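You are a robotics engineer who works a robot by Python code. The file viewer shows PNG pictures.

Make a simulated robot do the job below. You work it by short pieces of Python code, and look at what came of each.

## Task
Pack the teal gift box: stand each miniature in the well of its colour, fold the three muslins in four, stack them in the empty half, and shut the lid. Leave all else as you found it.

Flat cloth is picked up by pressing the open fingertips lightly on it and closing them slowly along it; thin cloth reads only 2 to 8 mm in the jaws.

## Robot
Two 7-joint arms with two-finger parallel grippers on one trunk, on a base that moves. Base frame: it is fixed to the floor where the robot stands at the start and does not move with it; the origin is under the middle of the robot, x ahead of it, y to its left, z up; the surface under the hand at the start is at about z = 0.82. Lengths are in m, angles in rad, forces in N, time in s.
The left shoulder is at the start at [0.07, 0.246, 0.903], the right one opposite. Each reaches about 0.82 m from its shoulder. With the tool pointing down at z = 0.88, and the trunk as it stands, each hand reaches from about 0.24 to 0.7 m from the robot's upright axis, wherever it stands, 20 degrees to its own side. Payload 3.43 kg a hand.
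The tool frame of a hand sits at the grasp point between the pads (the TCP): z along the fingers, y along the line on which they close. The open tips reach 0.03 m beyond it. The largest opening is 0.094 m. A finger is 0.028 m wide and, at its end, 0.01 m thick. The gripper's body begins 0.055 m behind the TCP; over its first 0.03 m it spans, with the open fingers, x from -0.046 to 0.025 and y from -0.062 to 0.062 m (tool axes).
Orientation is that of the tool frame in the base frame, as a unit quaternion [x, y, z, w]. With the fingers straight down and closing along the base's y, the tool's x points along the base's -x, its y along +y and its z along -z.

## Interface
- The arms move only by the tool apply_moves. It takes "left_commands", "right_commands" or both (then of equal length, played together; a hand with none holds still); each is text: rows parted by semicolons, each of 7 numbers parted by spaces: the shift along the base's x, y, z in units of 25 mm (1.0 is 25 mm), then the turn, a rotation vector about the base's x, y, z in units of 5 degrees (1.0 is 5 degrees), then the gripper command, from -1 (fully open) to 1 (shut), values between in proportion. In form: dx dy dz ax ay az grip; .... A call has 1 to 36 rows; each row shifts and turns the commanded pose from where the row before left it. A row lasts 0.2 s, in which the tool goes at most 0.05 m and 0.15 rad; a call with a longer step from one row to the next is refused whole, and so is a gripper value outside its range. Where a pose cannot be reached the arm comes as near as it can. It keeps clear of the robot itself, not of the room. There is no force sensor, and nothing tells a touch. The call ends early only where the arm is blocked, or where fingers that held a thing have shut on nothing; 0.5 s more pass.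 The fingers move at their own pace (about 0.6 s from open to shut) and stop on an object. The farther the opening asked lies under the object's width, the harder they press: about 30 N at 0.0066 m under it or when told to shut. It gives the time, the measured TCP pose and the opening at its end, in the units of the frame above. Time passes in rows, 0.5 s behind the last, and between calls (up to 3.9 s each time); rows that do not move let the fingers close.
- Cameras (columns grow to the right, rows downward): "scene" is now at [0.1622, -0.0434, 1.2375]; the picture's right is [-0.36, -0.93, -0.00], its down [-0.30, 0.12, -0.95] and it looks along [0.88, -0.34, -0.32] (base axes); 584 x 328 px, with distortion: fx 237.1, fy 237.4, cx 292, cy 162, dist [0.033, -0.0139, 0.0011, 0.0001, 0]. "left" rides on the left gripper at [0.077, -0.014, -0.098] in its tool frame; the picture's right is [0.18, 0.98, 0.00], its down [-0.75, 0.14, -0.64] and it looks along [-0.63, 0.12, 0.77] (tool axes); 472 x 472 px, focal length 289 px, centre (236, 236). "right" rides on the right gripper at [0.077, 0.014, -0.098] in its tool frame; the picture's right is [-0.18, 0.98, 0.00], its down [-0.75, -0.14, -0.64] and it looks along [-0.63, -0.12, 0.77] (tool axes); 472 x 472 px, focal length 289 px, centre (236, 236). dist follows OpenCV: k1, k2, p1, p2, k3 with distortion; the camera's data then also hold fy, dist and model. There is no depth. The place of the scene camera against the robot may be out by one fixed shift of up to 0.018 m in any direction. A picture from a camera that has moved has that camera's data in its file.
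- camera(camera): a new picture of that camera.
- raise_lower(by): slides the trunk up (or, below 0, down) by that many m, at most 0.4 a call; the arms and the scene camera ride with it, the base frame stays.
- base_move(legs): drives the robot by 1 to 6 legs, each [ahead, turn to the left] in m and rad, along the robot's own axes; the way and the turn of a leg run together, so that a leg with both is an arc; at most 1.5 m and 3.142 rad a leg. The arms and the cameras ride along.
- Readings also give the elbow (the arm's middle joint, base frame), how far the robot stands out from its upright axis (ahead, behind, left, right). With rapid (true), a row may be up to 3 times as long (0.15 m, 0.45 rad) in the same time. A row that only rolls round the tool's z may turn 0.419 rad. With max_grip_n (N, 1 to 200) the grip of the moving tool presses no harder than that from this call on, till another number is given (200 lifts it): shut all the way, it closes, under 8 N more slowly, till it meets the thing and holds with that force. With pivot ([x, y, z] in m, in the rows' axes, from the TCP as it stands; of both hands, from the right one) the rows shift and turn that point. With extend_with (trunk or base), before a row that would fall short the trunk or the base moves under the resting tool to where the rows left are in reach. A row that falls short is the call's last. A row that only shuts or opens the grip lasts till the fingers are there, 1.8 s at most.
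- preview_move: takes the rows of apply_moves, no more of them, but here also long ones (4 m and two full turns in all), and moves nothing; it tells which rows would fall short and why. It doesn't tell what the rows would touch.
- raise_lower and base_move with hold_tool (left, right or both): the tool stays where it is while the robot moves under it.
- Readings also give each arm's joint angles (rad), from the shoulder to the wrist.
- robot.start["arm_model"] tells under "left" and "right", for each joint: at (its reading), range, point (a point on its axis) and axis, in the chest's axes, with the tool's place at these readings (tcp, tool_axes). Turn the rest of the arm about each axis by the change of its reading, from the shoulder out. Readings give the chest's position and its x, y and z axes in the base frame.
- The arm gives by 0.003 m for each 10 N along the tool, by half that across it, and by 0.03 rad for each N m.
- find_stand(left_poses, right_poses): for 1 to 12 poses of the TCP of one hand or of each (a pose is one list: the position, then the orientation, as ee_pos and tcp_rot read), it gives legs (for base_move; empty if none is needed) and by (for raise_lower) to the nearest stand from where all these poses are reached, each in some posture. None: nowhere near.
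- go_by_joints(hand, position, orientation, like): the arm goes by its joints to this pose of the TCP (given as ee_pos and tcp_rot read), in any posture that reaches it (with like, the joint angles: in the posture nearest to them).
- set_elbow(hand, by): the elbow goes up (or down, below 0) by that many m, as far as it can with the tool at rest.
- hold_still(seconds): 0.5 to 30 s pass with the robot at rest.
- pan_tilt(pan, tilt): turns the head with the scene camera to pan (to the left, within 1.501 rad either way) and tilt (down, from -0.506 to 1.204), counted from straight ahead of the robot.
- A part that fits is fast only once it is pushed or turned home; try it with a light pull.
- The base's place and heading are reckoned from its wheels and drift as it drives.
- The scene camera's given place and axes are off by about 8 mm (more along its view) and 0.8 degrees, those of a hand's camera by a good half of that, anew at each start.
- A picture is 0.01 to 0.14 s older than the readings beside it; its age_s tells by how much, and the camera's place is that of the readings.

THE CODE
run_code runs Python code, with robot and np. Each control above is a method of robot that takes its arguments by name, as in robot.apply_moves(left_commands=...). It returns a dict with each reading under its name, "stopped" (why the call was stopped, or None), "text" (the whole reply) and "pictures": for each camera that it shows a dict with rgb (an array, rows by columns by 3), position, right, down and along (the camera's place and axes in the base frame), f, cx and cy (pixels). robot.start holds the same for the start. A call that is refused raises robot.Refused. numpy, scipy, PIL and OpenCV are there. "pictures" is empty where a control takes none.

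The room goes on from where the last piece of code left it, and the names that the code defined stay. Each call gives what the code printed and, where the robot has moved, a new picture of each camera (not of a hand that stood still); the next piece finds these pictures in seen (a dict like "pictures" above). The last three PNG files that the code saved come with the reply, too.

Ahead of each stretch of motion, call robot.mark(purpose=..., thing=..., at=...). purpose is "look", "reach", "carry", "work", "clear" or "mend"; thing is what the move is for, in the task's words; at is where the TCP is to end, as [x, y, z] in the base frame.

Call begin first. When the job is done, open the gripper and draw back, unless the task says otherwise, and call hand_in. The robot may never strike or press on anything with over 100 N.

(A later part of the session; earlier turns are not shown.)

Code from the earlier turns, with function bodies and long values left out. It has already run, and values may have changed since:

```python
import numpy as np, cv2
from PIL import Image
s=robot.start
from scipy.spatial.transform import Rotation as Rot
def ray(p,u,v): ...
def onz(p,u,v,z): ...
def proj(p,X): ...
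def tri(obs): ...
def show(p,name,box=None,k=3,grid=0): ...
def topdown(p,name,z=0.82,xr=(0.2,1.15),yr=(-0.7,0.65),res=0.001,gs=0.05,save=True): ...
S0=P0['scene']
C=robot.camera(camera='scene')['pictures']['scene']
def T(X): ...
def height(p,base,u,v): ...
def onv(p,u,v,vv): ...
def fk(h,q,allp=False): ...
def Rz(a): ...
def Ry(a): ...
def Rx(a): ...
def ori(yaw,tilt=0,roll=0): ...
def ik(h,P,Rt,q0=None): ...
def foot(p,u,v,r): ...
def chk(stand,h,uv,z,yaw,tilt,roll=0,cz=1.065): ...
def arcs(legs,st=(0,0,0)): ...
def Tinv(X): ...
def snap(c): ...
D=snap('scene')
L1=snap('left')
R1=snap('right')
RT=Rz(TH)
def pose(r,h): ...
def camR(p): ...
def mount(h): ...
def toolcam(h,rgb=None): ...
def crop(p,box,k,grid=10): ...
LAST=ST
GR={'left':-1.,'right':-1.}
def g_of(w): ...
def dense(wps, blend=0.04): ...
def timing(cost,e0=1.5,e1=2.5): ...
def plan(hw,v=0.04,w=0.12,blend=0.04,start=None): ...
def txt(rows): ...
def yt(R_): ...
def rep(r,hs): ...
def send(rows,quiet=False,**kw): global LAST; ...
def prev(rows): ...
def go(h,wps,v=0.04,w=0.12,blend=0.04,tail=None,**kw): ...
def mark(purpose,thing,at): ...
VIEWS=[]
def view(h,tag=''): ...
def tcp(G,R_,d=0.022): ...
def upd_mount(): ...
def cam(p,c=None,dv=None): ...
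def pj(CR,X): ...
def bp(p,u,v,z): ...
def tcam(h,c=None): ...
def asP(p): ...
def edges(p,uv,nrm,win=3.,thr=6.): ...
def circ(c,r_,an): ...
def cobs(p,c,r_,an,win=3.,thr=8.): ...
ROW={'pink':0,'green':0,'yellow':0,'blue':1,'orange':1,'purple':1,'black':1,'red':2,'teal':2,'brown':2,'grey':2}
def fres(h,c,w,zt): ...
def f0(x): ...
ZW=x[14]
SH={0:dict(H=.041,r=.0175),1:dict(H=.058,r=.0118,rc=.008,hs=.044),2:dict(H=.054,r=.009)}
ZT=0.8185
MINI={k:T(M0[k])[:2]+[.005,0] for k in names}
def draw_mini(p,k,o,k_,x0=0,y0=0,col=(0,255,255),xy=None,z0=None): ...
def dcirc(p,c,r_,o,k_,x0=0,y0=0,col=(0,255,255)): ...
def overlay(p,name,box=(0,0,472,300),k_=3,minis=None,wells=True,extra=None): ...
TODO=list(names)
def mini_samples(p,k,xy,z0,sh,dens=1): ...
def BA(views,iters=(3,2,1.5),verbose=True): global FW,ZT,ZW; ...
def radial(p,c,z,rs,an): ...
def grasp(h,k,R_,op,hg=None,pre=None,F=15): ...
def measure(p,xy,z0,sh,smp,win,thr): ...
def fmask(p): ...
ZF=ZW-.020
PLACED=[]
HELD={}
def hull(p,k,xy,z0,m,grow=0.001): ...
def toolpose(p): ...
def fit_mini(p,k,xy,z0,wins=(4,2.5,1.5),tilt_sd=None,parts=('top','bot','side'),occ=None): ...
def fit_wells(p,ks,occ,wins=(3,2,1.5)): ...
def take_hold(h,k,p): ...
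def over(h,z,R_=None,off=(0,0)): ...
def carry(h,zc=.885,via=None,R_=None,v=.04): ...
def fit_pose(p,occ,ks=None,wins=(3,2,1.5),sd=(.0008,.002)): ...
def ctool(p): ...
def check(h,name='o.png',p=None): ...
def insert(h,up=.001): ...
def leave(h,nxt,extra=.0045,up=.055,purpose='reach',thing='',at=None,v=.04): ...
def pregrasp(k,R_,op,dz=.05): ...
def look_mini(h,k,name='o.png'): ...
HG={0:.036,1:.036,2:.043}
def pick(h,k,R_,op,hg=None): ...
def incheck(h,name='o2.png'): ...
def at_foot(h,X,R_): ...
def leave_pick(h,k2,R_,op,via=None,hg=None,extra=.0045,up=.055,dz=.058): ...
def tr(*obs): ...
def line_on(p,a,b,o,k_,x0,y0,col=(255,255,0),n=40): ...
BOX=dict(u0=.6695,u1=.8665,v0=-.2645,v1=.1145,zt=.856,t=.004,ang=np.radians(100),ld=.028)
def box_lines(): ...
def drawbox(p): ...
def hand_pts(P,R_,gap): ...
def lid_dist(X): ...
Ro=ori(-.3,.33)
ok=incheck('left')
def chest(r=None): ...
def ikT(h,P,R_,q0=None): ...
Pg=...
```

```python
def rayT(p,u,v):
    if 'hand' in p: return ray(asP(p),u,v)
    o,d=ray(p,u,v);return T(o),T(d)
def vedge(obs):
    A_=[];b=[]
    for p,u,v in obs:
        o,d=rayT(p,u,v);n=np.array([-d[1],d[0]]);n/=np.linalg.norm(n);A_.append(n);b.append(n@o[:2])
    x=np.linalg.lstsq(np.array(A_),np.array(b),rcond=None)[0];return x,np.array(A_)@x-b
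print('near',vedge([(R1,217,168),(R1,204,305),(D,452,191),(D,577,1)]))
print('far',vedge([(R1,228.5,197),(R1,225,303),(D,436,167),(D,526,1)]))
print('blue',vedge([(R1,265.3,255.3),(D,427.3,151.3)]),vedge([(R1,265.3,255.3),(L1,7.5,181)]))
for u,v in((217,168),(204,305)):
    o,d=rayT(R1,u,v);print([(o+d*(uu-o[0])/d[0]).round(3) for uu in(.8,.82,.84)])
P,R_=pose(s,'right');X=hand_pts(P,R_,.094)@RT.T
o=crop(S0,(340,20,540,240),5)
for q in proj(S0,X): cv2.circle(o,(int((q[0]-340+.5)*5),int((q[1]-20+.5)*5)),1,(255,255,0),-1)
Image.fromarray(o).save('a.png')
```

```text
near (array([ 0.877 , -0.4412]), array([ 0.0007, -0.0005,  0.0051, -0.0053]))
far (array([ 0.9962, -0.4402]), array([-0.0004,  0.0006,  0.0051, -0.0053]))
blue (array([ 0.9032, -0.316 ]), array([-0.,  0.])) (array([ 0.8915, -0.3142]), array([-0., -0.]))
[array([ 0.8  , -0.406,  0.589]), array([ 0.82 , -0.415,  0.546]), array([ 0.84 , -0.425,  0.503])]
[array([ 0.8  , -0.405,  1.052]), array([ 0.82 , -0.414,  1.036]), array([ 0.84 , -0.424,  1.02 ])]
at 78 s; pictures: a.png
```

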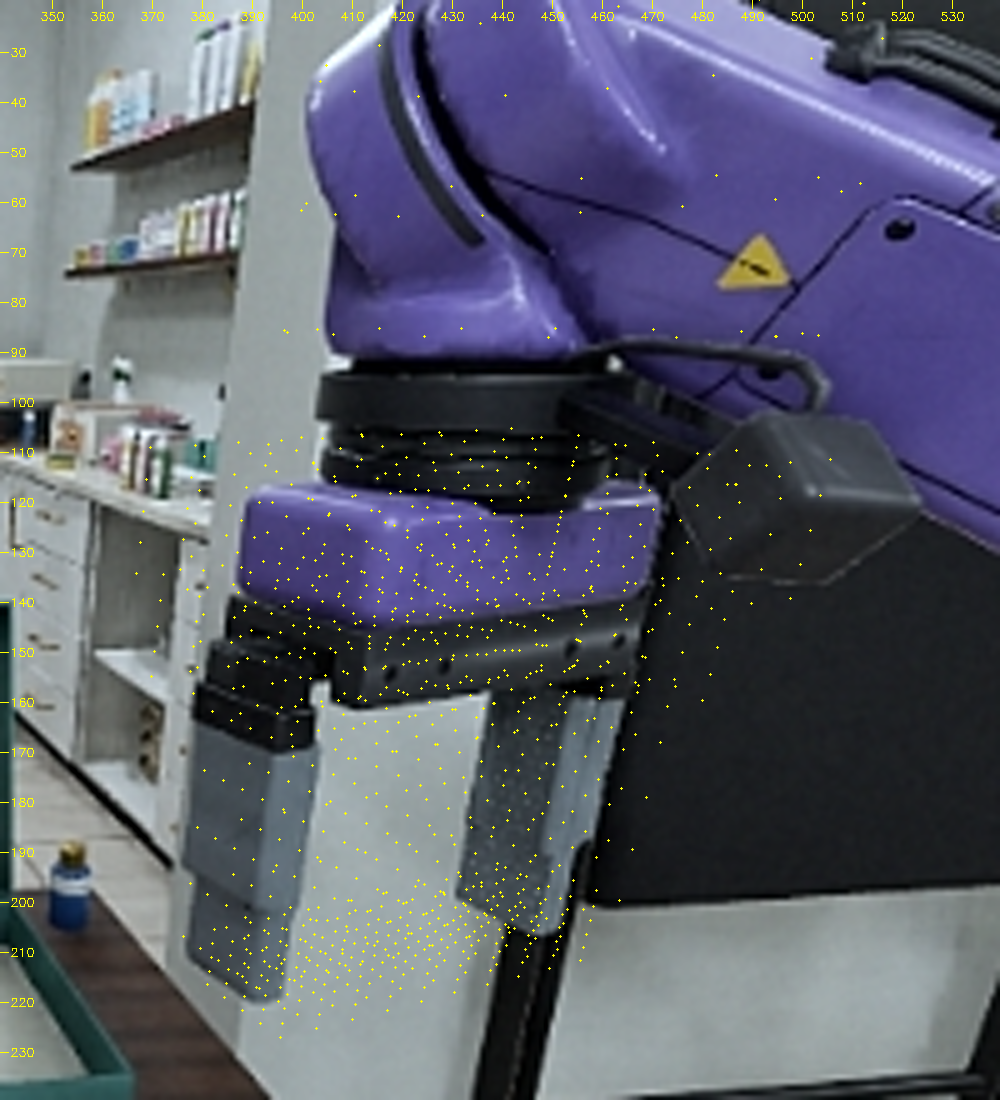

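```python
def pad(rows,delay=None):
    delay=delay or {}
    for h,d in delay.items(): rows[h]=[np.r_[np.zeros(6),GR[h]] for _ in range(d)]+rows[h]
    n=max(len(v) for v in rows.values())
    for h,v in rows.items(): rows[h]=v+[np.r_[np.zeros(6),v[-1][6]] for _ in range(n-len(v))]
    return rows
def release(h,extra=.0045):
    H=HELD.pop(h);k=H['k'];PLACED.append(k);TODO.remove(k)
    g=g_of(2*SH[ROW[k]]['r']+extra);P,Rn=pose(LAST,h)
    mark('clear',k+' miniature',P+[0,0,.06])
    send({h:[np.r_[np.zeros(6),g]]},quiet=True);P,Rn=pose(LAST,h)
    return [(P+[0,0,.035],Rn,g,0),(P+[0,0,.07],Rn,g,.03)]
MINI['blue']=np.array([.8915,-.3143])
Rbr=ori(0,.25);Rbl=ori(.3,.55)
up=release('left')
rows=plan({'left':up+[(tcp([.84,.38,.935],Rbr),Rbr,g_of(.04)),pregrasp('brown',Rbr,.04,.05)]})
rows.update(plan({'right':[(np.array([.76,-.31,1.03]),ori(.2,.25),g_of(.06))]}))
rows=pad(rows);print(prev(rows))
mark('reach','blue miniature (right hand) and brown miniature (left hand)',tcp([*MINI['blue'],ZT+.04],Rbl))
r=send(rows)
p=look_mini('left','brown','o2.png')
R2=view('right','in blue');overlay(R2,'o.png',minis=['blue'],extra=drawbox(R2))
```

```text
every row is in reach
t 82.6 rows 16
  left [0.8776 0.4824 0.9344] yaw/tilt/roll [-0.001  0.246  0.001] gap 0.0397 q [ 2.19  0.77  0.58  1.08 -0.6  -1.32  0.52] elb [0.5  0.5  1.17]
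  right [ 0.7605 -0.3102  1.0299] yaw/tilt/roll [0.197 0.249 0.003] gap 0.0602 q [ 1.9   0.88  1.51  1.26 -0.83 -1.91  0.68] elb [ 0.39 -0.38  1.13]
   brown seen [0.8854 0.4824] was [0.8834 0.4825] 56 0.66
at 83 s; pictures: scene, right, left, o2.png, o.png
```

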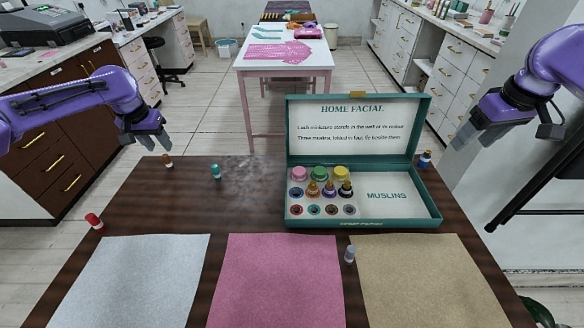

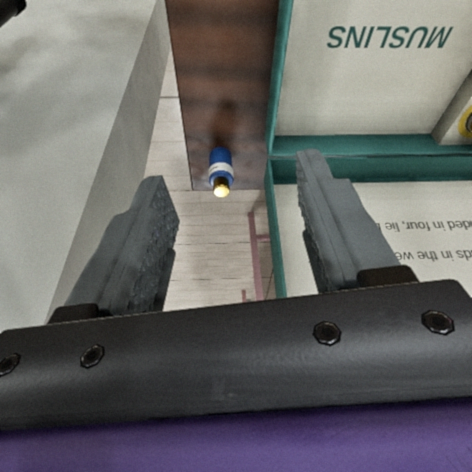

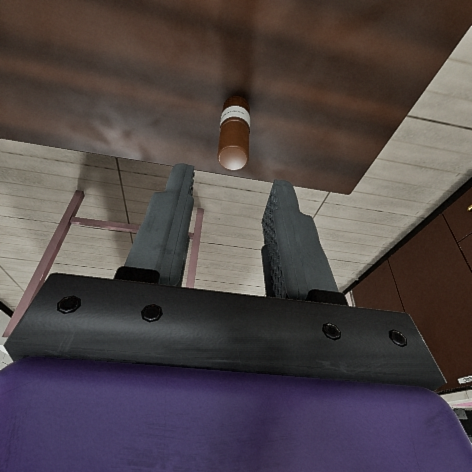

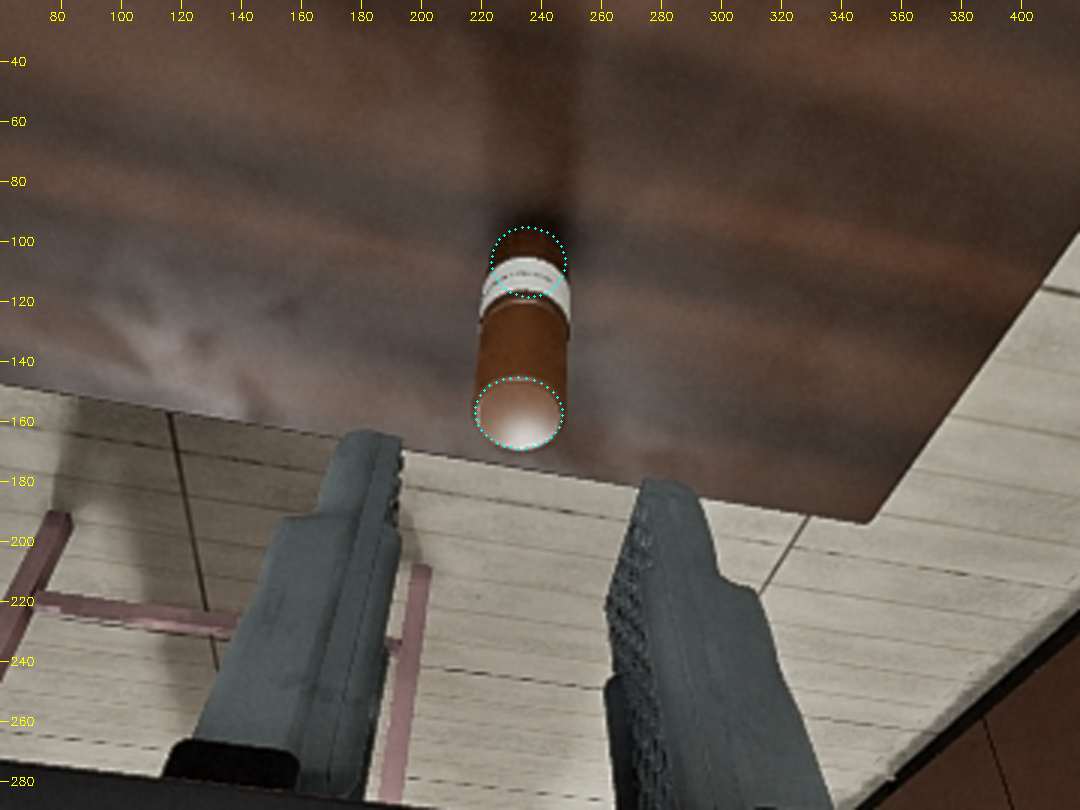

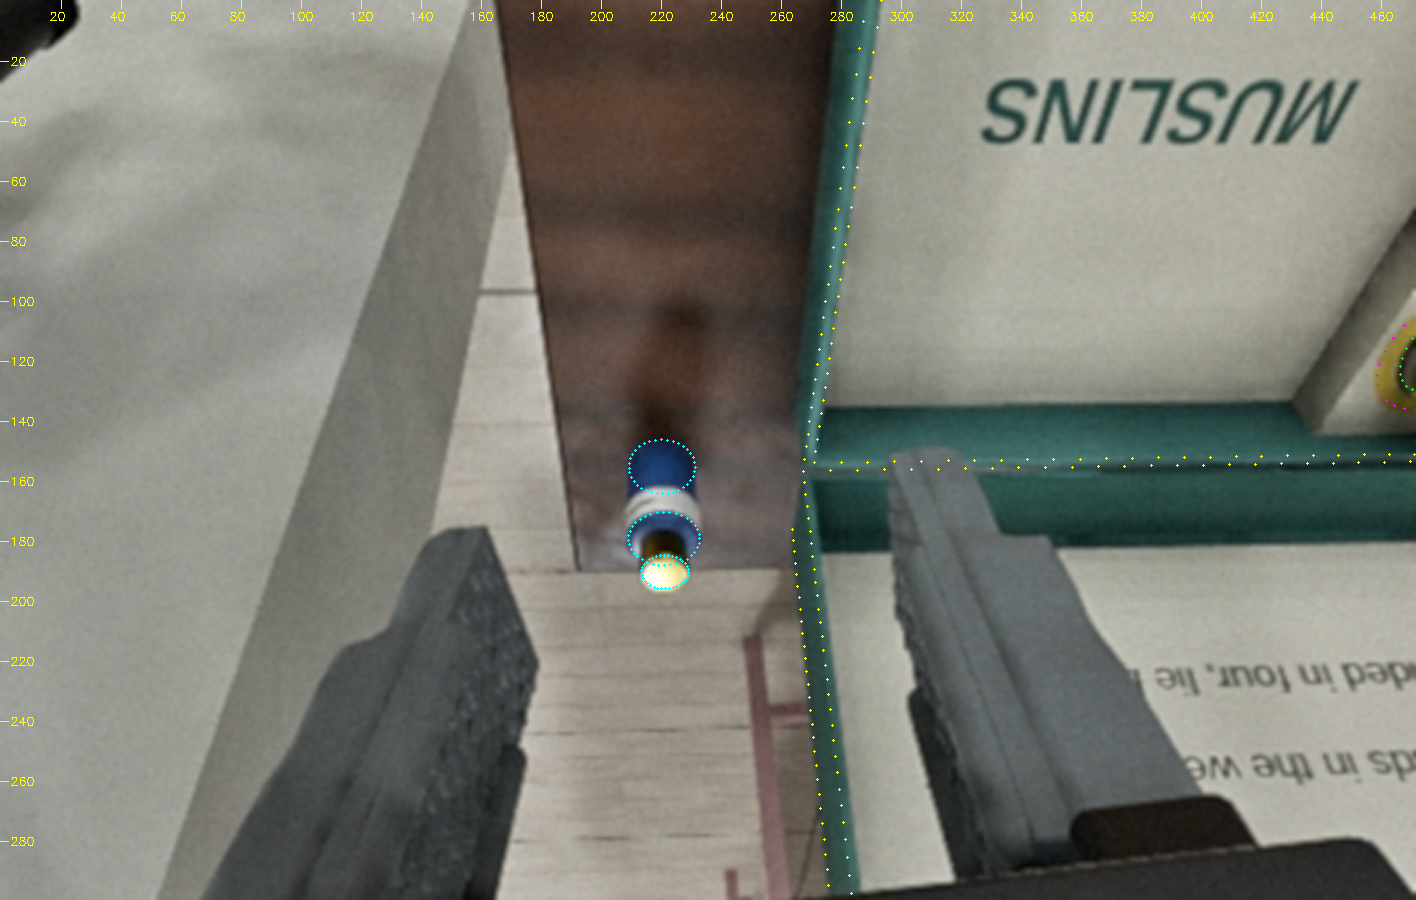

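```python
print('wall near',vedge([(R1,217,168),(R1,204,305),(R2,157,1),(R2,52,298)]))
def mini_samples(p,k,xy,z0,sh,dens=1):
    C_,_=cam(p);d=C_[:2]-xy;a0=np.arctan2(d[1],d[0]);dist=np.linalg.norm(d);out=[]
    rt='rc' if 'rc' in sh else 'r'
    out.append(('top',a0+np.pi+np.linspace(-1.35,1.35,14*dens),rt,1.,0.,True))
    if dist>.06:
        out.append(('bot',a0+np.linspace(-1.2,1.2,8*dens),'r',0.,0.,True))
        ta=np.arccos(min(.99,sh['r']/dist))
        zs={0:[('r',[.003,.006,.009,.030,.033,.036,.038])],1:[('r',[.004,.008,.012,.016,.02,.024])],2:[('r',[.002,.004,.006,.008]),('rc',[.029,.033,.038,.043,.048,.051])]}[ROW[k]]
        for rk,z in zs:
            for sg in(-1,1): out.append(('side',np.full(len(z),a0+sg*ta),rk,0.,np.array(z),False))
    return out
SH[2].update(r=.009,rc=.0085,hs=.025)
for q in VIEWS:
    t=q['tag']
    if t=='pre brown': q['minis']=['brown']
    if t=='pre black': q['minis']=['black','teal']
    if t=='pre green': q['minis']=['green']
    if t=='pre yellow': q['minis']=['yellow']
    if t=='in blue': q['minis']=['blue']
    if t in('over black','over purple'): q['wells']=['red','teal','brown','grey','orange','blue']
L1['minis']=L1['minis']+['blue']
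use=[q for q in VIEWS if q.get('minis') or q.get('wells')]
BA(use,(2.5,2,1.5))
Pb=tcp([*MINI['blue'],ZT+.040],Rbl);Pl=tcp([*MINI['brown'],ZT+HG[2]],Rbr)
w1=Pb-.045*Rbl[:,2]+[0,-.004,.012]
rows=plan({'right':[(w1,Rbl,g_of(.044),.02),(Pb,Rbl,g_of(.044))]},v=.03)
rows.update(plan({'left':[(Pl,Rbr,g_of(.04))]},v=.025));rows=pad(rows)
def trace(h,rows_):
    P,R_=pose(LAST,h);o=[]
    for x in rows_: P=P+RT.T@x[:3]*.025;R_=Rot.from_rotvec(RT.T@x[3:6]*np.radians(5)).as_matrix()@R_;o.append((P,R_,(1-x[6])/2*.094))
    return o
print([round(lid_dist(hand_pts(*x)),3) for x in trace('right',rows['right'])],[round(hand_pts(*x)[:,1].min(),3) for x in trace('right',rows['right'])]);print(prev(rows))
```

```text
wall near (array([ 0.8715, -0.4386]), array([ 0.0007, -0.0004, -0.0021,  0.0019]))
rms 0.52 CAL {'left': array([ 0.0022,  0.    , -0.0047, -0.0033,  0.0061,  0.0032]), 'right': array([ 0.0013,  0.0003,  0.0114, -0.0011,  0.0024, -0.0016])} FW [0.0268 0.0297] ZW 0.8426 ZT 0.8200 RO [0.0273 0.0209 0.0169]
{0: {'H': 0.0398, 'r': 0.0195}, 1: {'H': 0.0581, 'r': 0.0131, 'rc': 0.0082, 'hs': 0.041}, 2: {'H': 0.054, 'r': 0.0087, 'rc': 0.009, 'hs': 0.025}}
  stand 588 [ 0.22  0.22 -0.25 -1.66  0.36 -0.07]
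  stand 215 [ 0.13  0.06 -0.01 -0.46  0.12  0.64]
  in1 457 [ 0.1   0.25 -0.17 -1.79  0.36  0.17]
  pre pink 297 [-0.36  0.07  0.02 -0.15 -0.04  0.17]
  grip pink 120 [-0.3   0.06  0.23  0.75 -1.04  0.21]
  pre green 35 [ 0.04 -0.01 -0.14  0.23  0.21  0.21]
  pre yellow 35 [ 0.05 -0.23 -0.03  0.71  0.08 -0.09]
  pre black 62 [-0.06 -0.    0.08  0.08 -0.22 -0.09]
  over black 121 [ 0.21 -0.21  0.1   0.84  0.41 -0.22]
  over purple 145 [ 0.02 -0.09  0.09  0.49 -0.2  -0.08]
  pre brown 39 [-0.02 -0.19 -0.09  0.82 -0.06 -0.02]
  in blue 33 [ 0.02 -0.06 -0.08  0.57  0.05  0.02]
  pink well [0.8261 0.0754] mini [0.709  0.1774]
  green well [0.8261 0.0154] mini [0.73   0.5446]
  yellow well [ 0.8258 -0.0442] mini [0.8958 0.2522]
  blue well [0.7612 0.0844] mini [ 0.8915 -0.3147]
  orange well [0.7611 0.0395] mini [0.8613 0.1746]
  purple well [ 0.7613 -0.0055] mini [0.7007 0.2408]
  black well [ 0.7612 -0.0503] mini [0.7849 0.3954]
  red well [0.7044 0.0845] mini [0.6681 0.5709]
  teal well [0.7044 0.0396] mini [0.8362 0.3206]
  brown well [ 0.7043 -0.0052] mini [0.8849 0.4824]
  grey well [ 0.7044 -0.0501] mini [ 0.582  -0.0291]
[np.float64(0.112), np.float64(0.091), np.float64(0.07), np.float64(0.05), np.float64(0.033), np.float64(0.024), np.float64(0.012), np.float64(0.009), np.float64(0.007)] [np.float64(-0.392), np.float64(-0.398), np.float64(-0.404), np.float64(-0.41), np.float64(-0.416), np.float64(-0.42), np.float64(-0.415), np.float64(-0.412), np.float64(-0.41)]
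every row is in reach
at 83 s; pictures: scene
```

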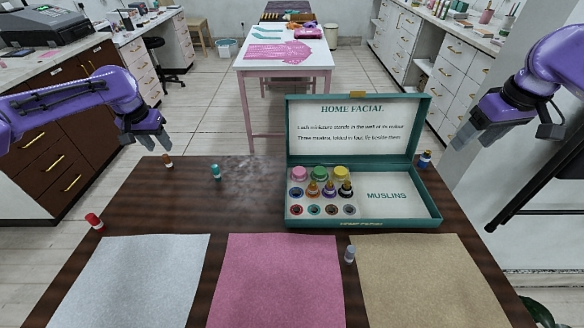

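```python
SH[2].update(r=.009,rc=.009)
for h in rows: rows[h].append(np.r_[np.zeros(6),rows[h][-1][6]]);rows[h].append(np.r_[np.zeros(6),1])
mark('reach','blue miniature (right hand) and brown miniature (left hand)',Pb)
r=send(rows,max_grip_n=15);print(Pb,Pl)
pr=view('right','grip blue');take_hold('right','blue',pr);pl=view('left','grip brown');take_hold('left','brown',pl)
overlay(pr,'o.png',box=(130,60,400,290),k_=3,minis=['blue'],wells=False,extra=drawbox(pr))
overlay(pl,'o2.png',box=(130,60,340,290),k_=3,minis=['brown'],wells=False)
```

```text
t 86.8 rows 11
  right [ 0.8798 -0.3177  0.8788] yaw/tilt/roll [ 0.307  0.551 -0.004] gap 0.0259 q [ 1.51  0.67  1.63  0.84 -1.14 -1.2   0.02] elb [ 0.45 -0.33  1.05]
  left [0.8791 0.4819 0.8844] yaw/tilt/roll [-0.001  0.254  0.004] gap 0.0179 q [ 2.11  0.77  0.56  1.09 -0.64 -1.18  0.48] elb [0.51 0.5  1.15]
[ 0.8805 -0.3181  0.8788] [0.8794 0.4824 0.8843]
  in hand: foot [ 0.893  -0.3139] was [ 0.8915 -0.3147] n 49 sd 0.38 b [ 0.0191 -0.0002  0.0572]
  in hand: foot [0.8855 0.482 ] was [0.8849 0.4824] n 35 sd 0.51 b [ 0.01   -0.0001  0.0639]
at 87 s; pictures: scene, right, left, o.png, o2.png
```

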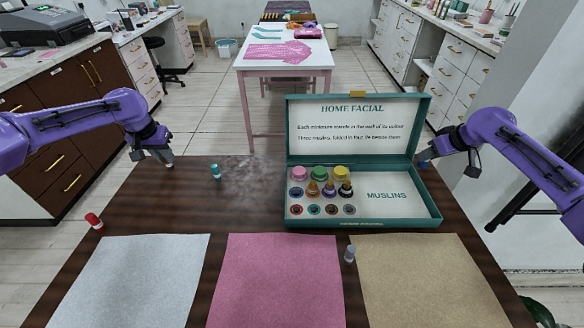

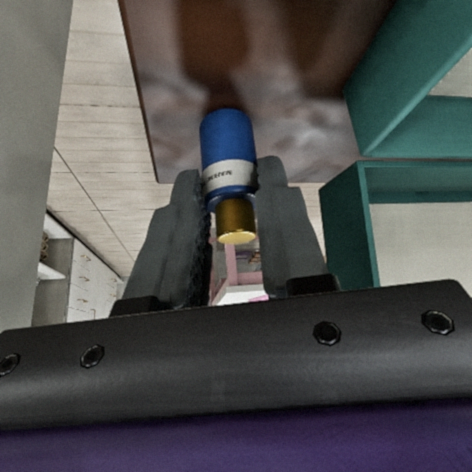

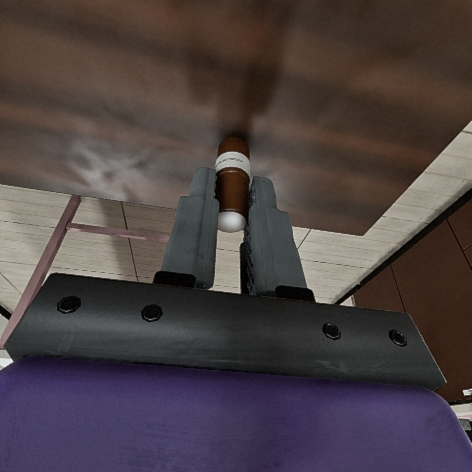

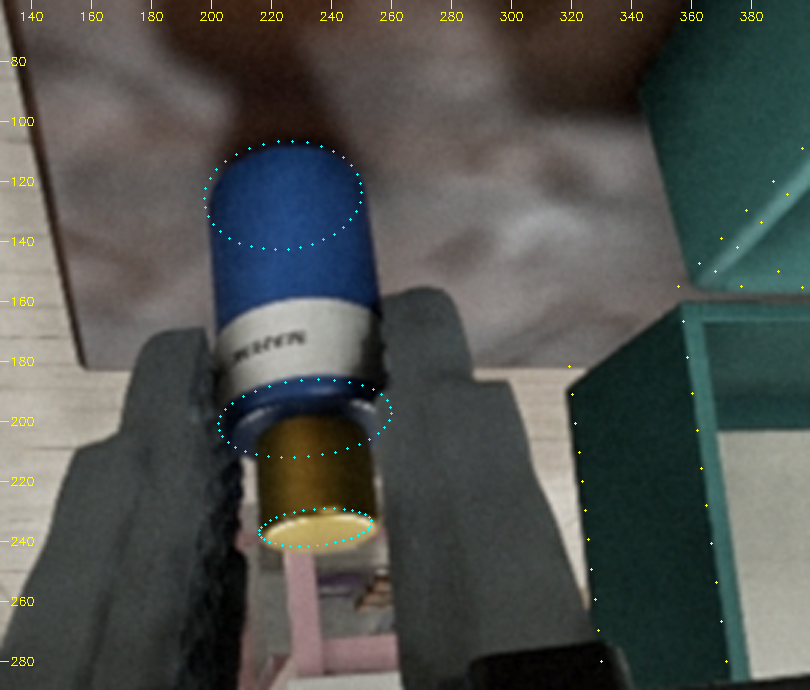

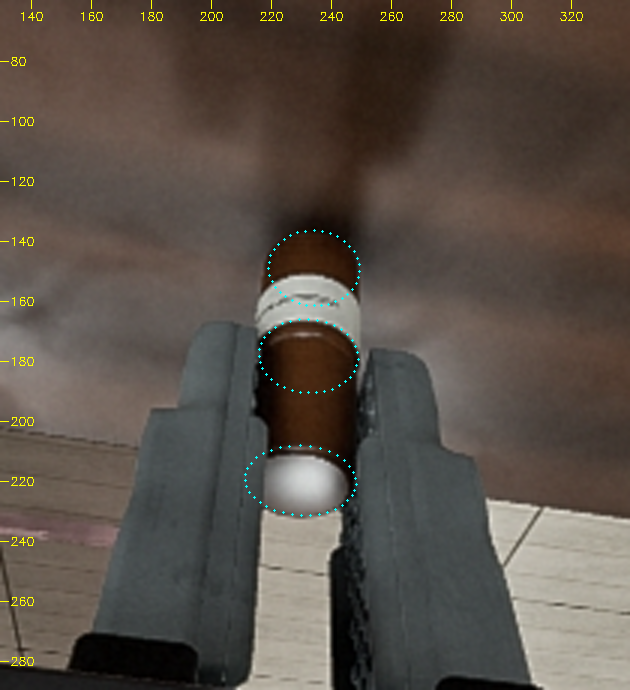

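```python
h='right';Rh=HELD[h]['R'];Rw=Rz(-.27)@Rh;P,Rn=pose(LAST,h)
wps=[(P+[-.004,0,.03],Rn,1,.02),(at_foot(h,[.80,-.30,.895],Rz(-.1)@Rh),Rz(-.1)@Rh,1,.06),(over(h,.895,Rw),Rw,1,.025),(over(h,ZW+.004,Rw),Rw,1)]
rows=plan({h:wps});print([round(lid_dist(hand_pts(*x[:2],.026)),3) for x in trace(h,rows[h])]);pv=prev(rows);print(pv)
if 'every row' in pv:
    mark('carry','blue miniature to its well',over(h,ZF,Rw));r=send(rows);p=check('right')
```

```text
[np.float64(0.015), np.float64(0.02), np.float64(0.039), np.float64(0.063), np.float64(0.07), np.float64(0.074), np.float64(0.078), np.float64(0.082), np.float64(0.086), np.float64(0.09), np.float64(0.094), np.float64(0.099), np.float64(0.103), np.float64(0.103), np.float64(0.099), np.float64(0.097)]
every row is in reach
t 90.6 rows 16
  right [0.747  0.0847 0.9058] yaw/tilt/roll [0.033 0.554 0.001] gap 0.0259 q [ 1.76  0.22  1.38  1.59 -1.5  -1.47  1.73] elb [ 0.5  -0.22  1.11]
  kin foot-well [-0.4822  0.6601  4.4128] | ring-corrected [-1.0379  0.3556  4.0453] 198 0.39
  seen foot-well [-2.1829  0.2053] lean [ 0.0337 -0.001 ] 53 0.64 own ring [0.0164 0.0687] 34
  ERR mm [-1.6104  0.2804]
at 91 s; pictures: scene, right, o.png
```

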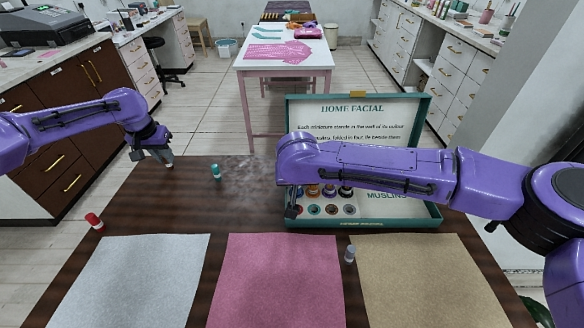

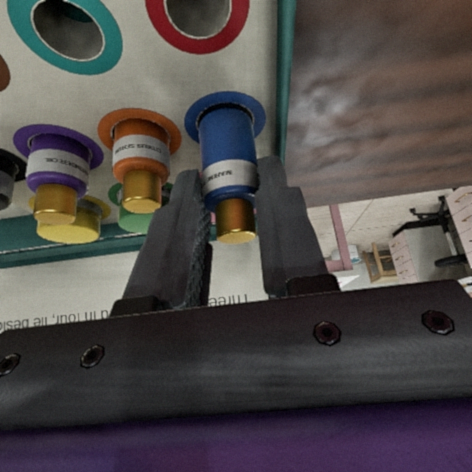

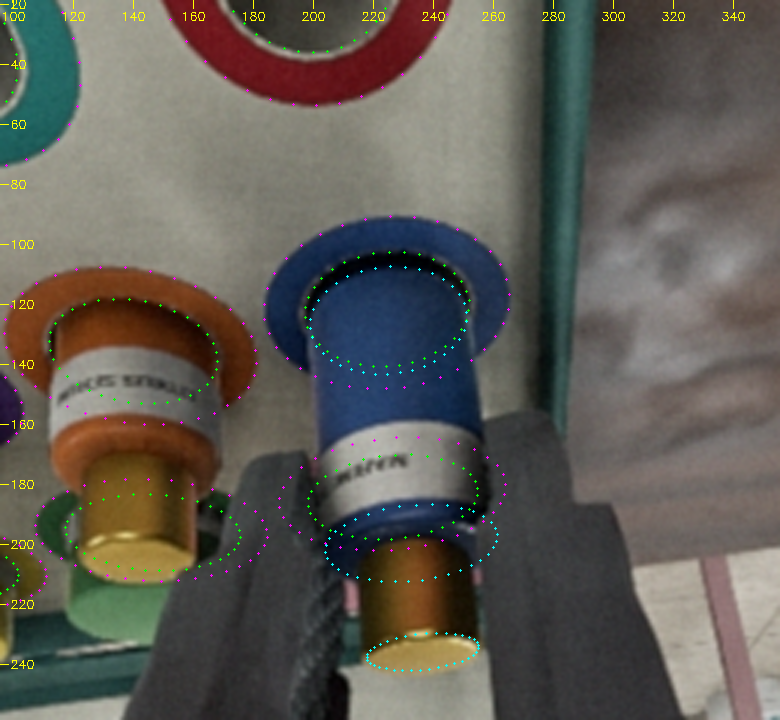

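```python
HELD['right']['err']=np.array([-.0019,.00025])
insert('right',up=.0015);ok=incheck('right')
```

```text
t 92.3 rows 6
  right [0.7498 0.0839 0.8835] yaw/tilt/roll [0.033 0.552 0.001] gap 0.0259 q [ 1.73  0.22  1.35  1.58 -1.55 -1.43  1.73] elb [ 0.5  -0.22  1.1 ]
  aim [0.7489 0.0844 0.8829]
  foot by hand [ 2.2562 -0.1358  2.4174] top seen vs hand [ 0.0889 -0.1836] 28 OK
at 92 s; pictures: scene, right, o2.png
```

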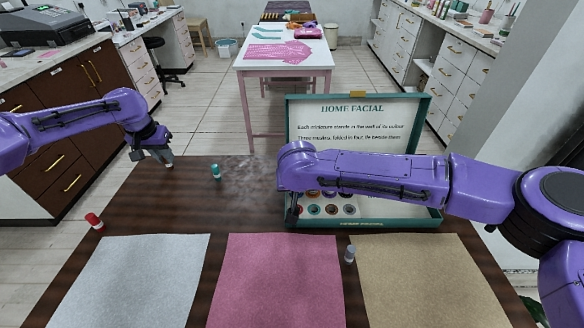

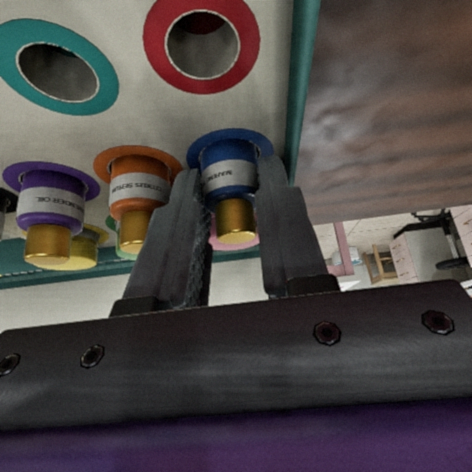

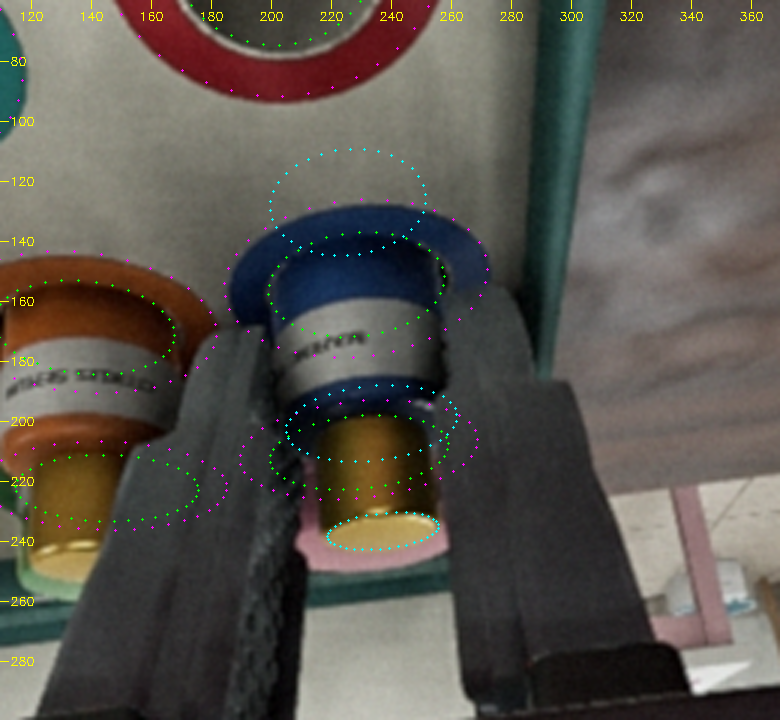

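```python
Rgy=ori(0,.15)
r=leave('right',[pregrasp('grey',Rgy,.04,.055)],extra=.004,thing='grey miniature',at=pregrasp('grey',Rgy,.04,0)[0])
p=look_mini('right','grey','o2.png')
if np.linalg.norm(MINI['grey']-[.582,-.029])<.004:
    pg=pick('right','grey',Rgy,.04)
    if .016<LAST['right_finger_gap']<.02:
        r=carry('right',zc=.875);p=check('right')
```

```text
t 95.2 rows 9
  right [ 0.5785 -0.0285  0.9397] yaw/tilt/roll [-0.001  0.156 -0.008] gap 0.0397 q [ 1.96  0.7   1.39  2.14 -0.9  -1.73  1.83] elb [ 0.43 -0.34  1.15]
   grey seen [ 0.5815 -0.0284] was [ 0.582  -0.0291] 64 0.57
t 97.8 rows 6
  right [ 0.5782 -0.0288  0.8847] yaw/tilt/roll [-0.     0.145 -0.001] gap 0.0179 q [ 1.85  0.7   1.34  2.16 -1.07 -1.64  1.82] elb [ 0.44 -0.34  1.12]
  aim [ 0.5782 -0.0284  0.8848]
  in hand: foot [ 0.5813 -0.0289] was [ 0.5815 -0.0284] n 33 sd 0.48 b [ 0.0062 -0.0002  0.0645]
t 99.8 rows 7
  right [ 0.701  -0.05    0.9116] yaw/tilt/roll [0.002 0.145 0.001] gap 0.0179 q [ 1.8   0.57  1.4   1.68 -0.98 -1.7   1.5 ] elb [ 0.46 -0.31  1.12]
  kin foot-well [-0.2427 -0.069   4.3033] | ring-corrected [-0.2402 -0.0465  4.5652] 263 0.30
  seen foot-well [-0.563   0.1324] lean [ 0.0012 -0.0005] 35 0.53 own ring [-0.06  -0.054] 33
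  ERR mm [-0.4016  0.043 ]
at 100 s; pictures: scene, right, o2.png, o.png
```

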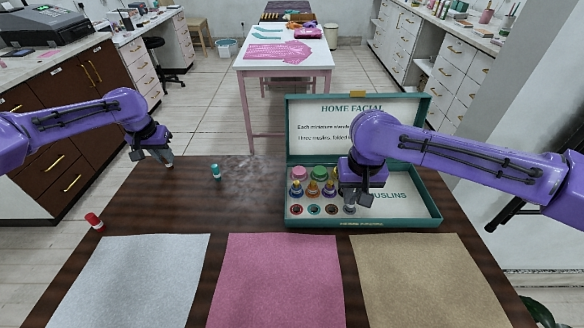

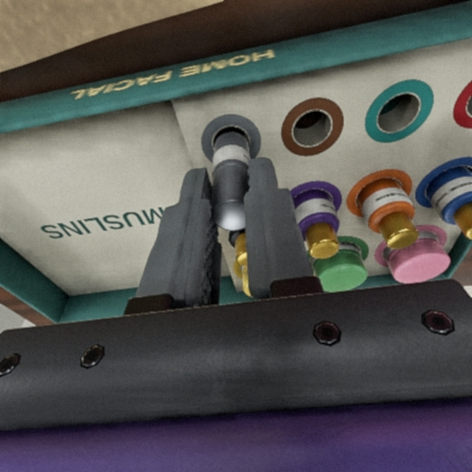

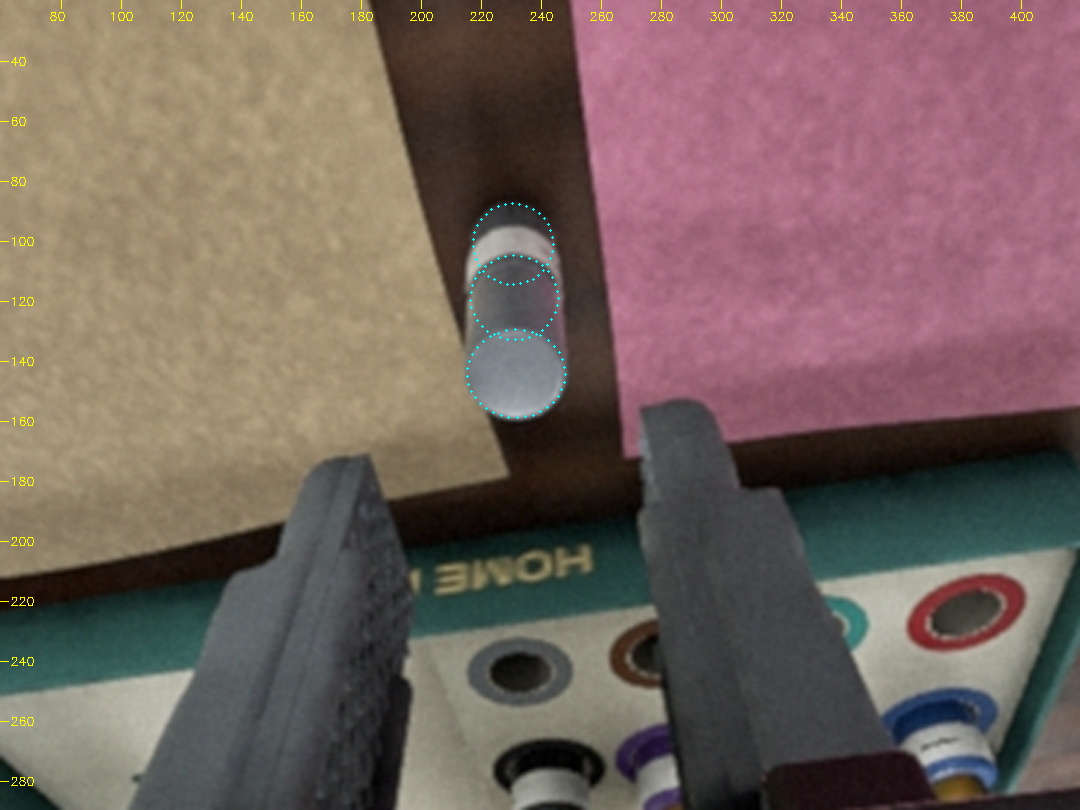

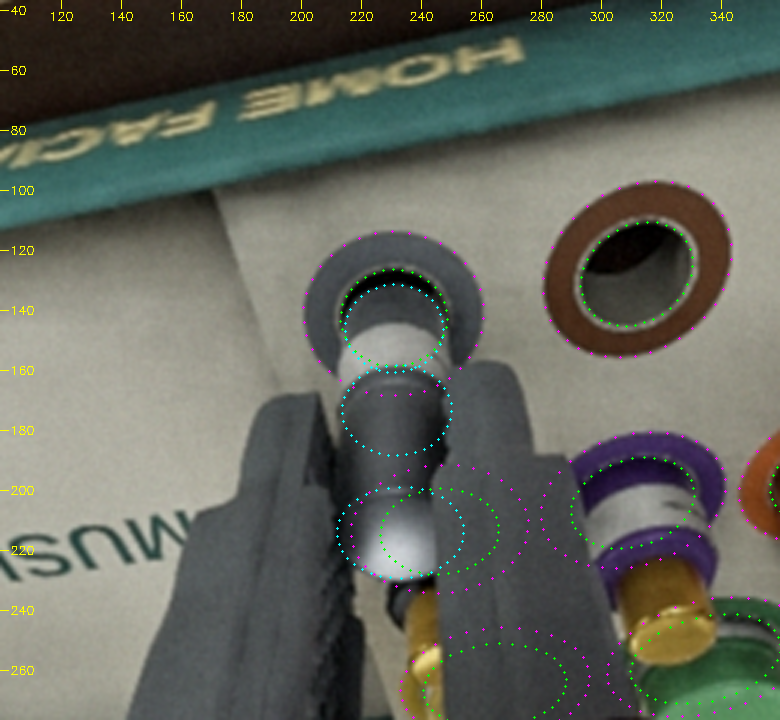

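```python
insert('right');ok=incheck('right')
if ok:
    up=release('right')
    rows=plan({'right':up+[(np.array([.56,-.27,1.03]),ori(0,0),g_of(.06))]})
    h='left';P,Rn=pose(LAST,h);Rw=HELD[h]['R']
    rows.update(plan({h:[(P+[0,0,.072],Rn,1,.03),(at_foot(h,[.76,.25,.895],Rw),Rw,1,.1),(over(h,.892,Rw),Rw,1,.025),(over(h,ZW+.004,Rw),Rw,1)]}))
    rows=pad(rows);pv=prev(rows);print(pv)
    print([round(np.linalg.norm(a[0]-b[0]),2) for a,b in zip(trace('left',rows['left']),trace('right',rows['right']))])
    if 'every row' in pv:
        mark('carry','brown miniature to its well',over(h,ZF,Rw));r=send(rows);p=check('left')
```

```text
t 101.4 rows 6
  right [ 0.7014 -0.0499  0.8886] yaw/tilt/roll [-0.     0.145 -0.001] gap 0.0179 q [ 1.75  0.57  1.4   1.69 -1.05 -1.67  1.5 ] elb [ 0.46 -0.31  1.1 ]
  aim [ 0.7014 -0.0501  0.8877]
  foot by hand [0.1516 0.1021 1.6138] top seen vs hand [ 0.3895 -0.1685] 13 OK
every row is in reach
[np.float64(0.56), np.float64(0.56), np.float64(0.55), np.float64(0.55), np.float64(0.55), np.float64(0.54), np.float64(0.54), np.float64(0.54), np.float64(0.53), np.float64(0.52), np.float64(0.49), np.float64(0.45), np.float64(0.41), np.float64(0.38), np.float64(0.34), np.float64(0.31), np.float64(0.32), np.float64(0.32)]
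t 106.1 rows 18
  right [ 0.56   -0.2707  1.03  ] yaw/tilt/roll [ 0.    -0.004 -0.   ] gap 0.0598 q [ 2.21  1.29  1.34  1.99 -0.38 -2.34  1.47] elb [ 0.28 -0.43  1.12]
  left [ 0.698  -0.0062  0.9112] yaw/tilt/roll [-0.001  0.254  0.006] gap 0.0179 q [ 2.33 -0.14  0.78  1.46 -0.52 -1.1   1.53] elb [0.5  0.25 1.24]
  kin foot-well [-0.0752 -0.7789  4.1945] | ring-corrected [ 0.0493 -0.8275  4.1915] 204 0.28
  seen foot-well [-0.3462 -0.7306] lean [0.0116 0.0056] 37 0.68 own ring [ 0.0378 -0.041 ] 36
  ERR mm [-0.1484 -0.779 ]
at 106 s; pictures: scene, right, left, o2.png, o.png
```

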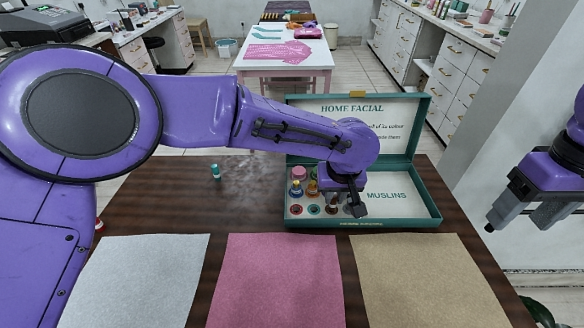

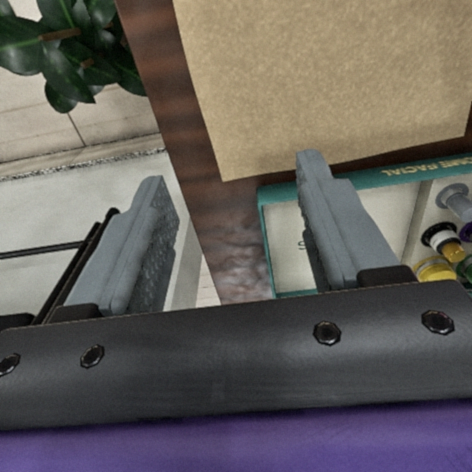

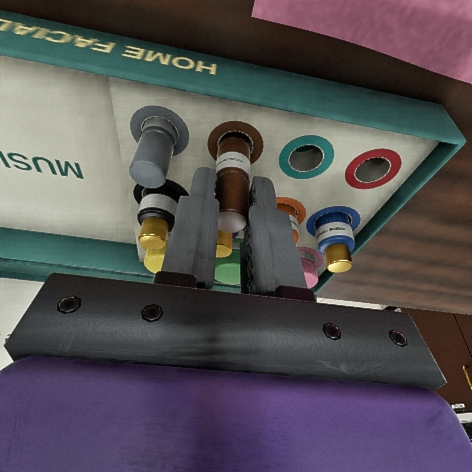

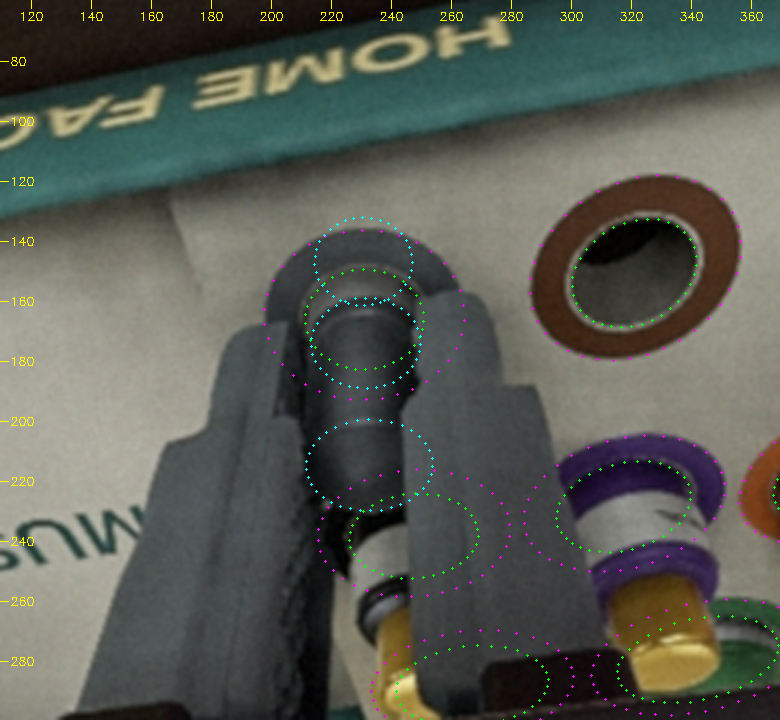

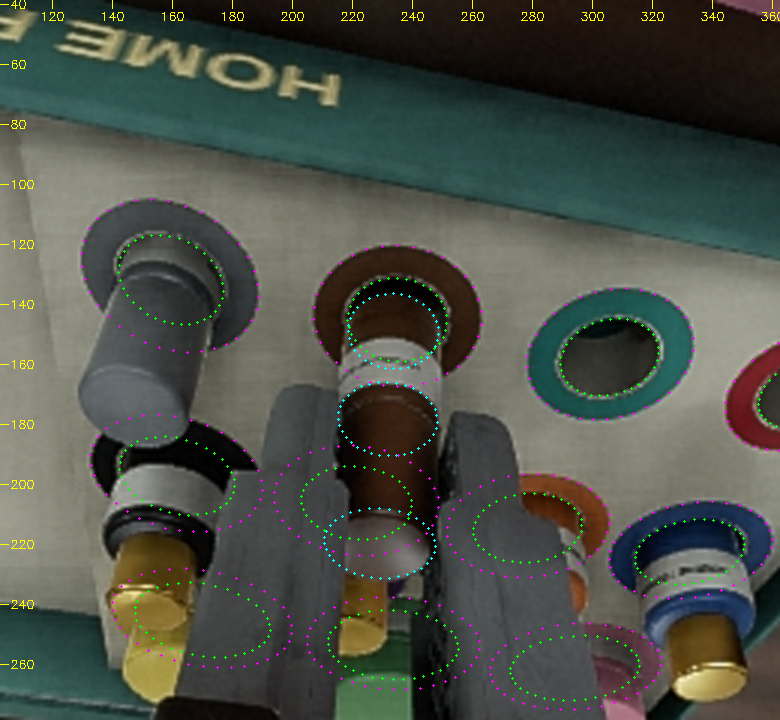

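```python
insert('left');ok=incheck('left')
if ok:
    Rt=ori(0,.2)
    pg=leave_pick('left','teal',Rt,.042)
    if pg is not None and .016<LAST['left_finger_gap']<.02:
        r=carry('left',zc=.89);p=check('left')
```

```text
t 108.0 rows 6
  left [ 0.6982 -0.0057  0.8879] yaw/tilt/roll [0.001 0.254 0.004] gap 0.0179 q [ 2.29 -0.15  0.76  1.47 -0.57 -1.05  1.55] elb [0.5  0.25 1.23]
  aim [ 0.6982 -0.0055  0.8877]
  foot by hand [ 0.1391 -0.2832  1.2071] top seen vs hand [-0.167  -0.2702] 12 OK
t 113.8 rows 18
  left [0.8324 0.3195 0.8848] yaw/tilt/roll [0.006 0.195 0.002] gap 0.0179 q [ 2.22  0.58  0.57  1.43 -0.71 -1.14  0.92] elb [0.52 0.46 1.19]
  aim [0.8319 0.3206 0.8846]
  in hand: foot [0.8363 0.3198] was [0.8362 0.3206] n 34 sd 0.55 b [0.0087 0.0001 0.0643]
t 117.1 rows 13
  left [0.6997 0.0396 0.9112] yaw/tilt/roll [0.006 0.197 0.003] gap 0.0179 q [ 2.35 -0.01  0.76  1.57 -0.52 -1.1   1.48] elb [0.5  0.29 1.25]
  kin foot-well [-0.5573  0.3114  3.8121] | ring-corrected [-0.3115  0.1234  3.8166] 209 0.30
  seen foot-well [-0.5175  0.0894] lean [0.0063 0.0019] 37 0.59 own ring [-0.0184 -0.0048] 35
  ERR mm [-0.4145  0.1064]
at 117 s; pictures: scene, left, o2.png, o.png
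```

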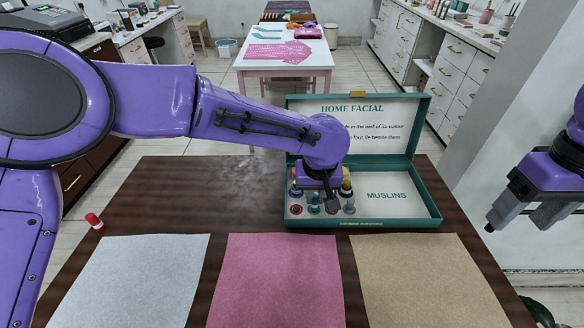

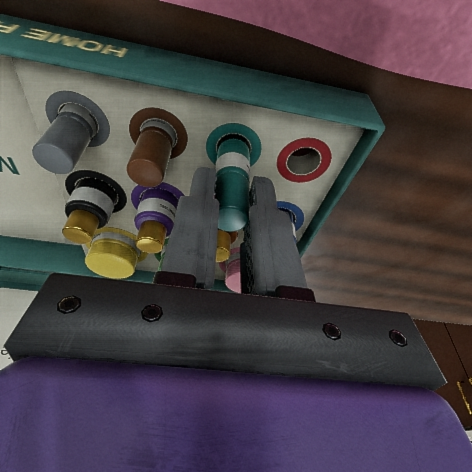

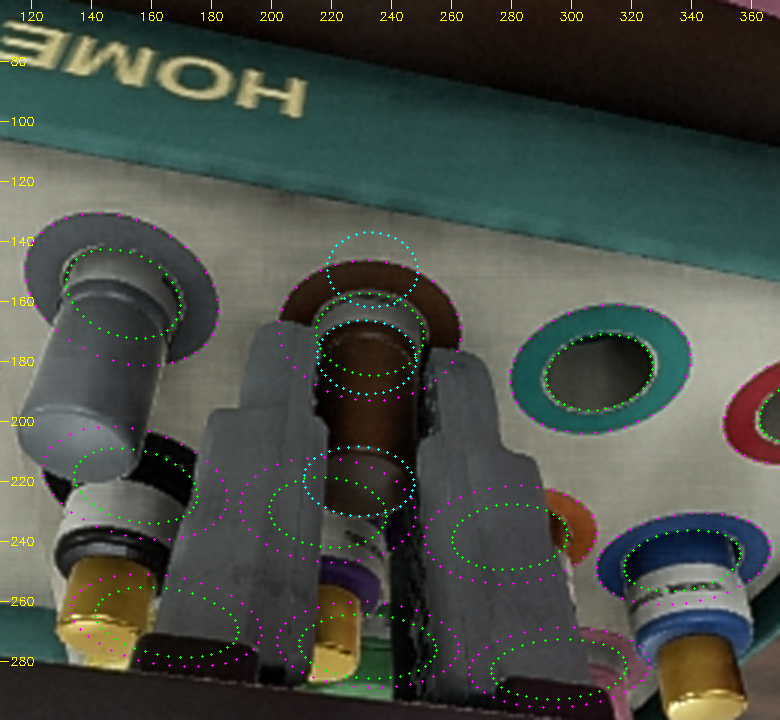

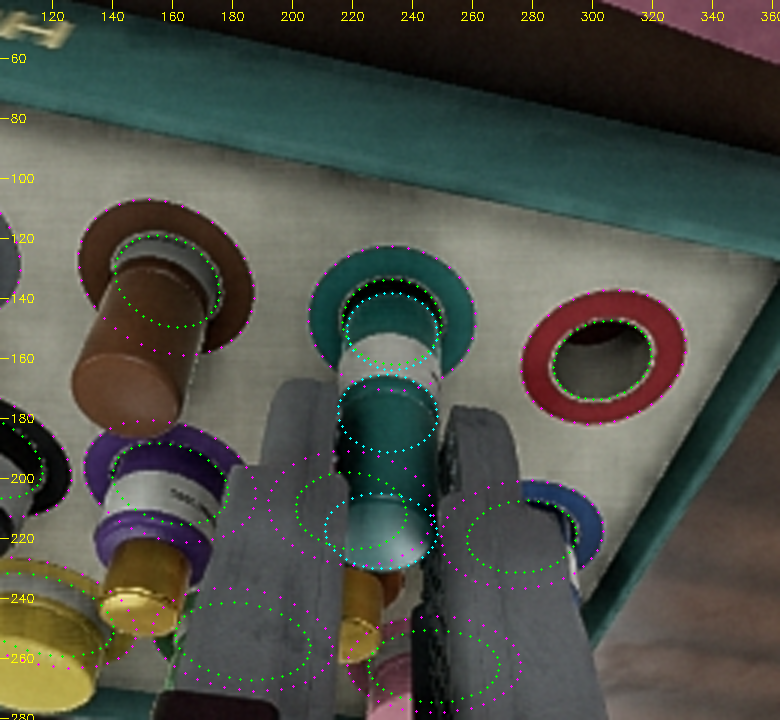

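```python
insert('left');ok=incheck('left')
if ok:
    Rt=ori(0,.15)
    r=leave('left',[(tcp([.675,.48,.935],Rt),Rt,g_of(.042)),pregrasp('red',Rt,.042,.05)],thing='red miniature',at=pregrasp('red',Rt,.04,0)[0])
    p=look_mini('left','red','o3.png')
    if np.linalg.norm(MINI['red']-[.668,.571])<.004:
        pg=pick('left','red',Rt,.042)
        if .016<LAST['left_finger_gap']<.02:
            r=carry('left',zc=.878);p=check('left')
```

```text
t 118.6 rows 6
  left [0.7011 0.0398 0.8884] yaw/tilt/roll [0.006 0.197 0.003] gap 0.0179 q [ 2.32 -0.03  0.73  1.57 -0.56 -1.04  1.48] elb [0.51 0.28 1.24]
  aim [0.7001 0.0395 0.8881]
  foot by hand [0.8487 0.5619 1.3226] top seen vs hand [0.0267 1.1027] 14 OK
t 123.6 rows 17
  left [0.6647 0.57   0.9351] yaw/tilt/roll [-0.004  0.149 -0.002] gap 0.0419 q [ 2.65  1.77  0.79  1.85 -0.94 -2.17  1.01] elb [0.32 0.63 1.02]
   red seen [0.6687 0.5712] was [0.6681 0.5709] 64 0.47
t 126.2 rows 6
  left [0.6655 0.5721 0.8842] yaw/tilt/roll [ 0.004  0.149 -0.001] gap 0.0179 q [ 2.62  1.83  0.7   1.86 -1.1  -2.02  0.92] elb [0.31 0.62 1.  ]
  aim [0.6654 0.5712 0.8848]
  in hand: foot [0.6686 0.572 ] was [0.6687 0.5712] n 34 sd 0.46 b [ 0.0065 -0.0001  0.0639]
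t 130.0 rows 16
  left [0.701  0.0843 0.9112] yaw/tilt/roll [ 0.004  0.151 -0.003] gap 0.0179 q [ 2.15  0.3   1.    1.66 -0.78 -1.36  1.66] elb [0.54 0.37 1.2 ]
  kin foot-well [-0.1207 -0.4549  4.412 ] | ring-corrected [ 0.1227 -0.7483  4.2748] 241 0.33
  seen foot-well [ 0.2458 -0.7283] lean [0.0032 0.0032] 32 0.54 own ring [ 0.0209 -0.0151] 35
  ERR mm [ 0.1843 -0.7383]
at 130 s; pictures: scene, left, o2.png, o3.png, o.png
```

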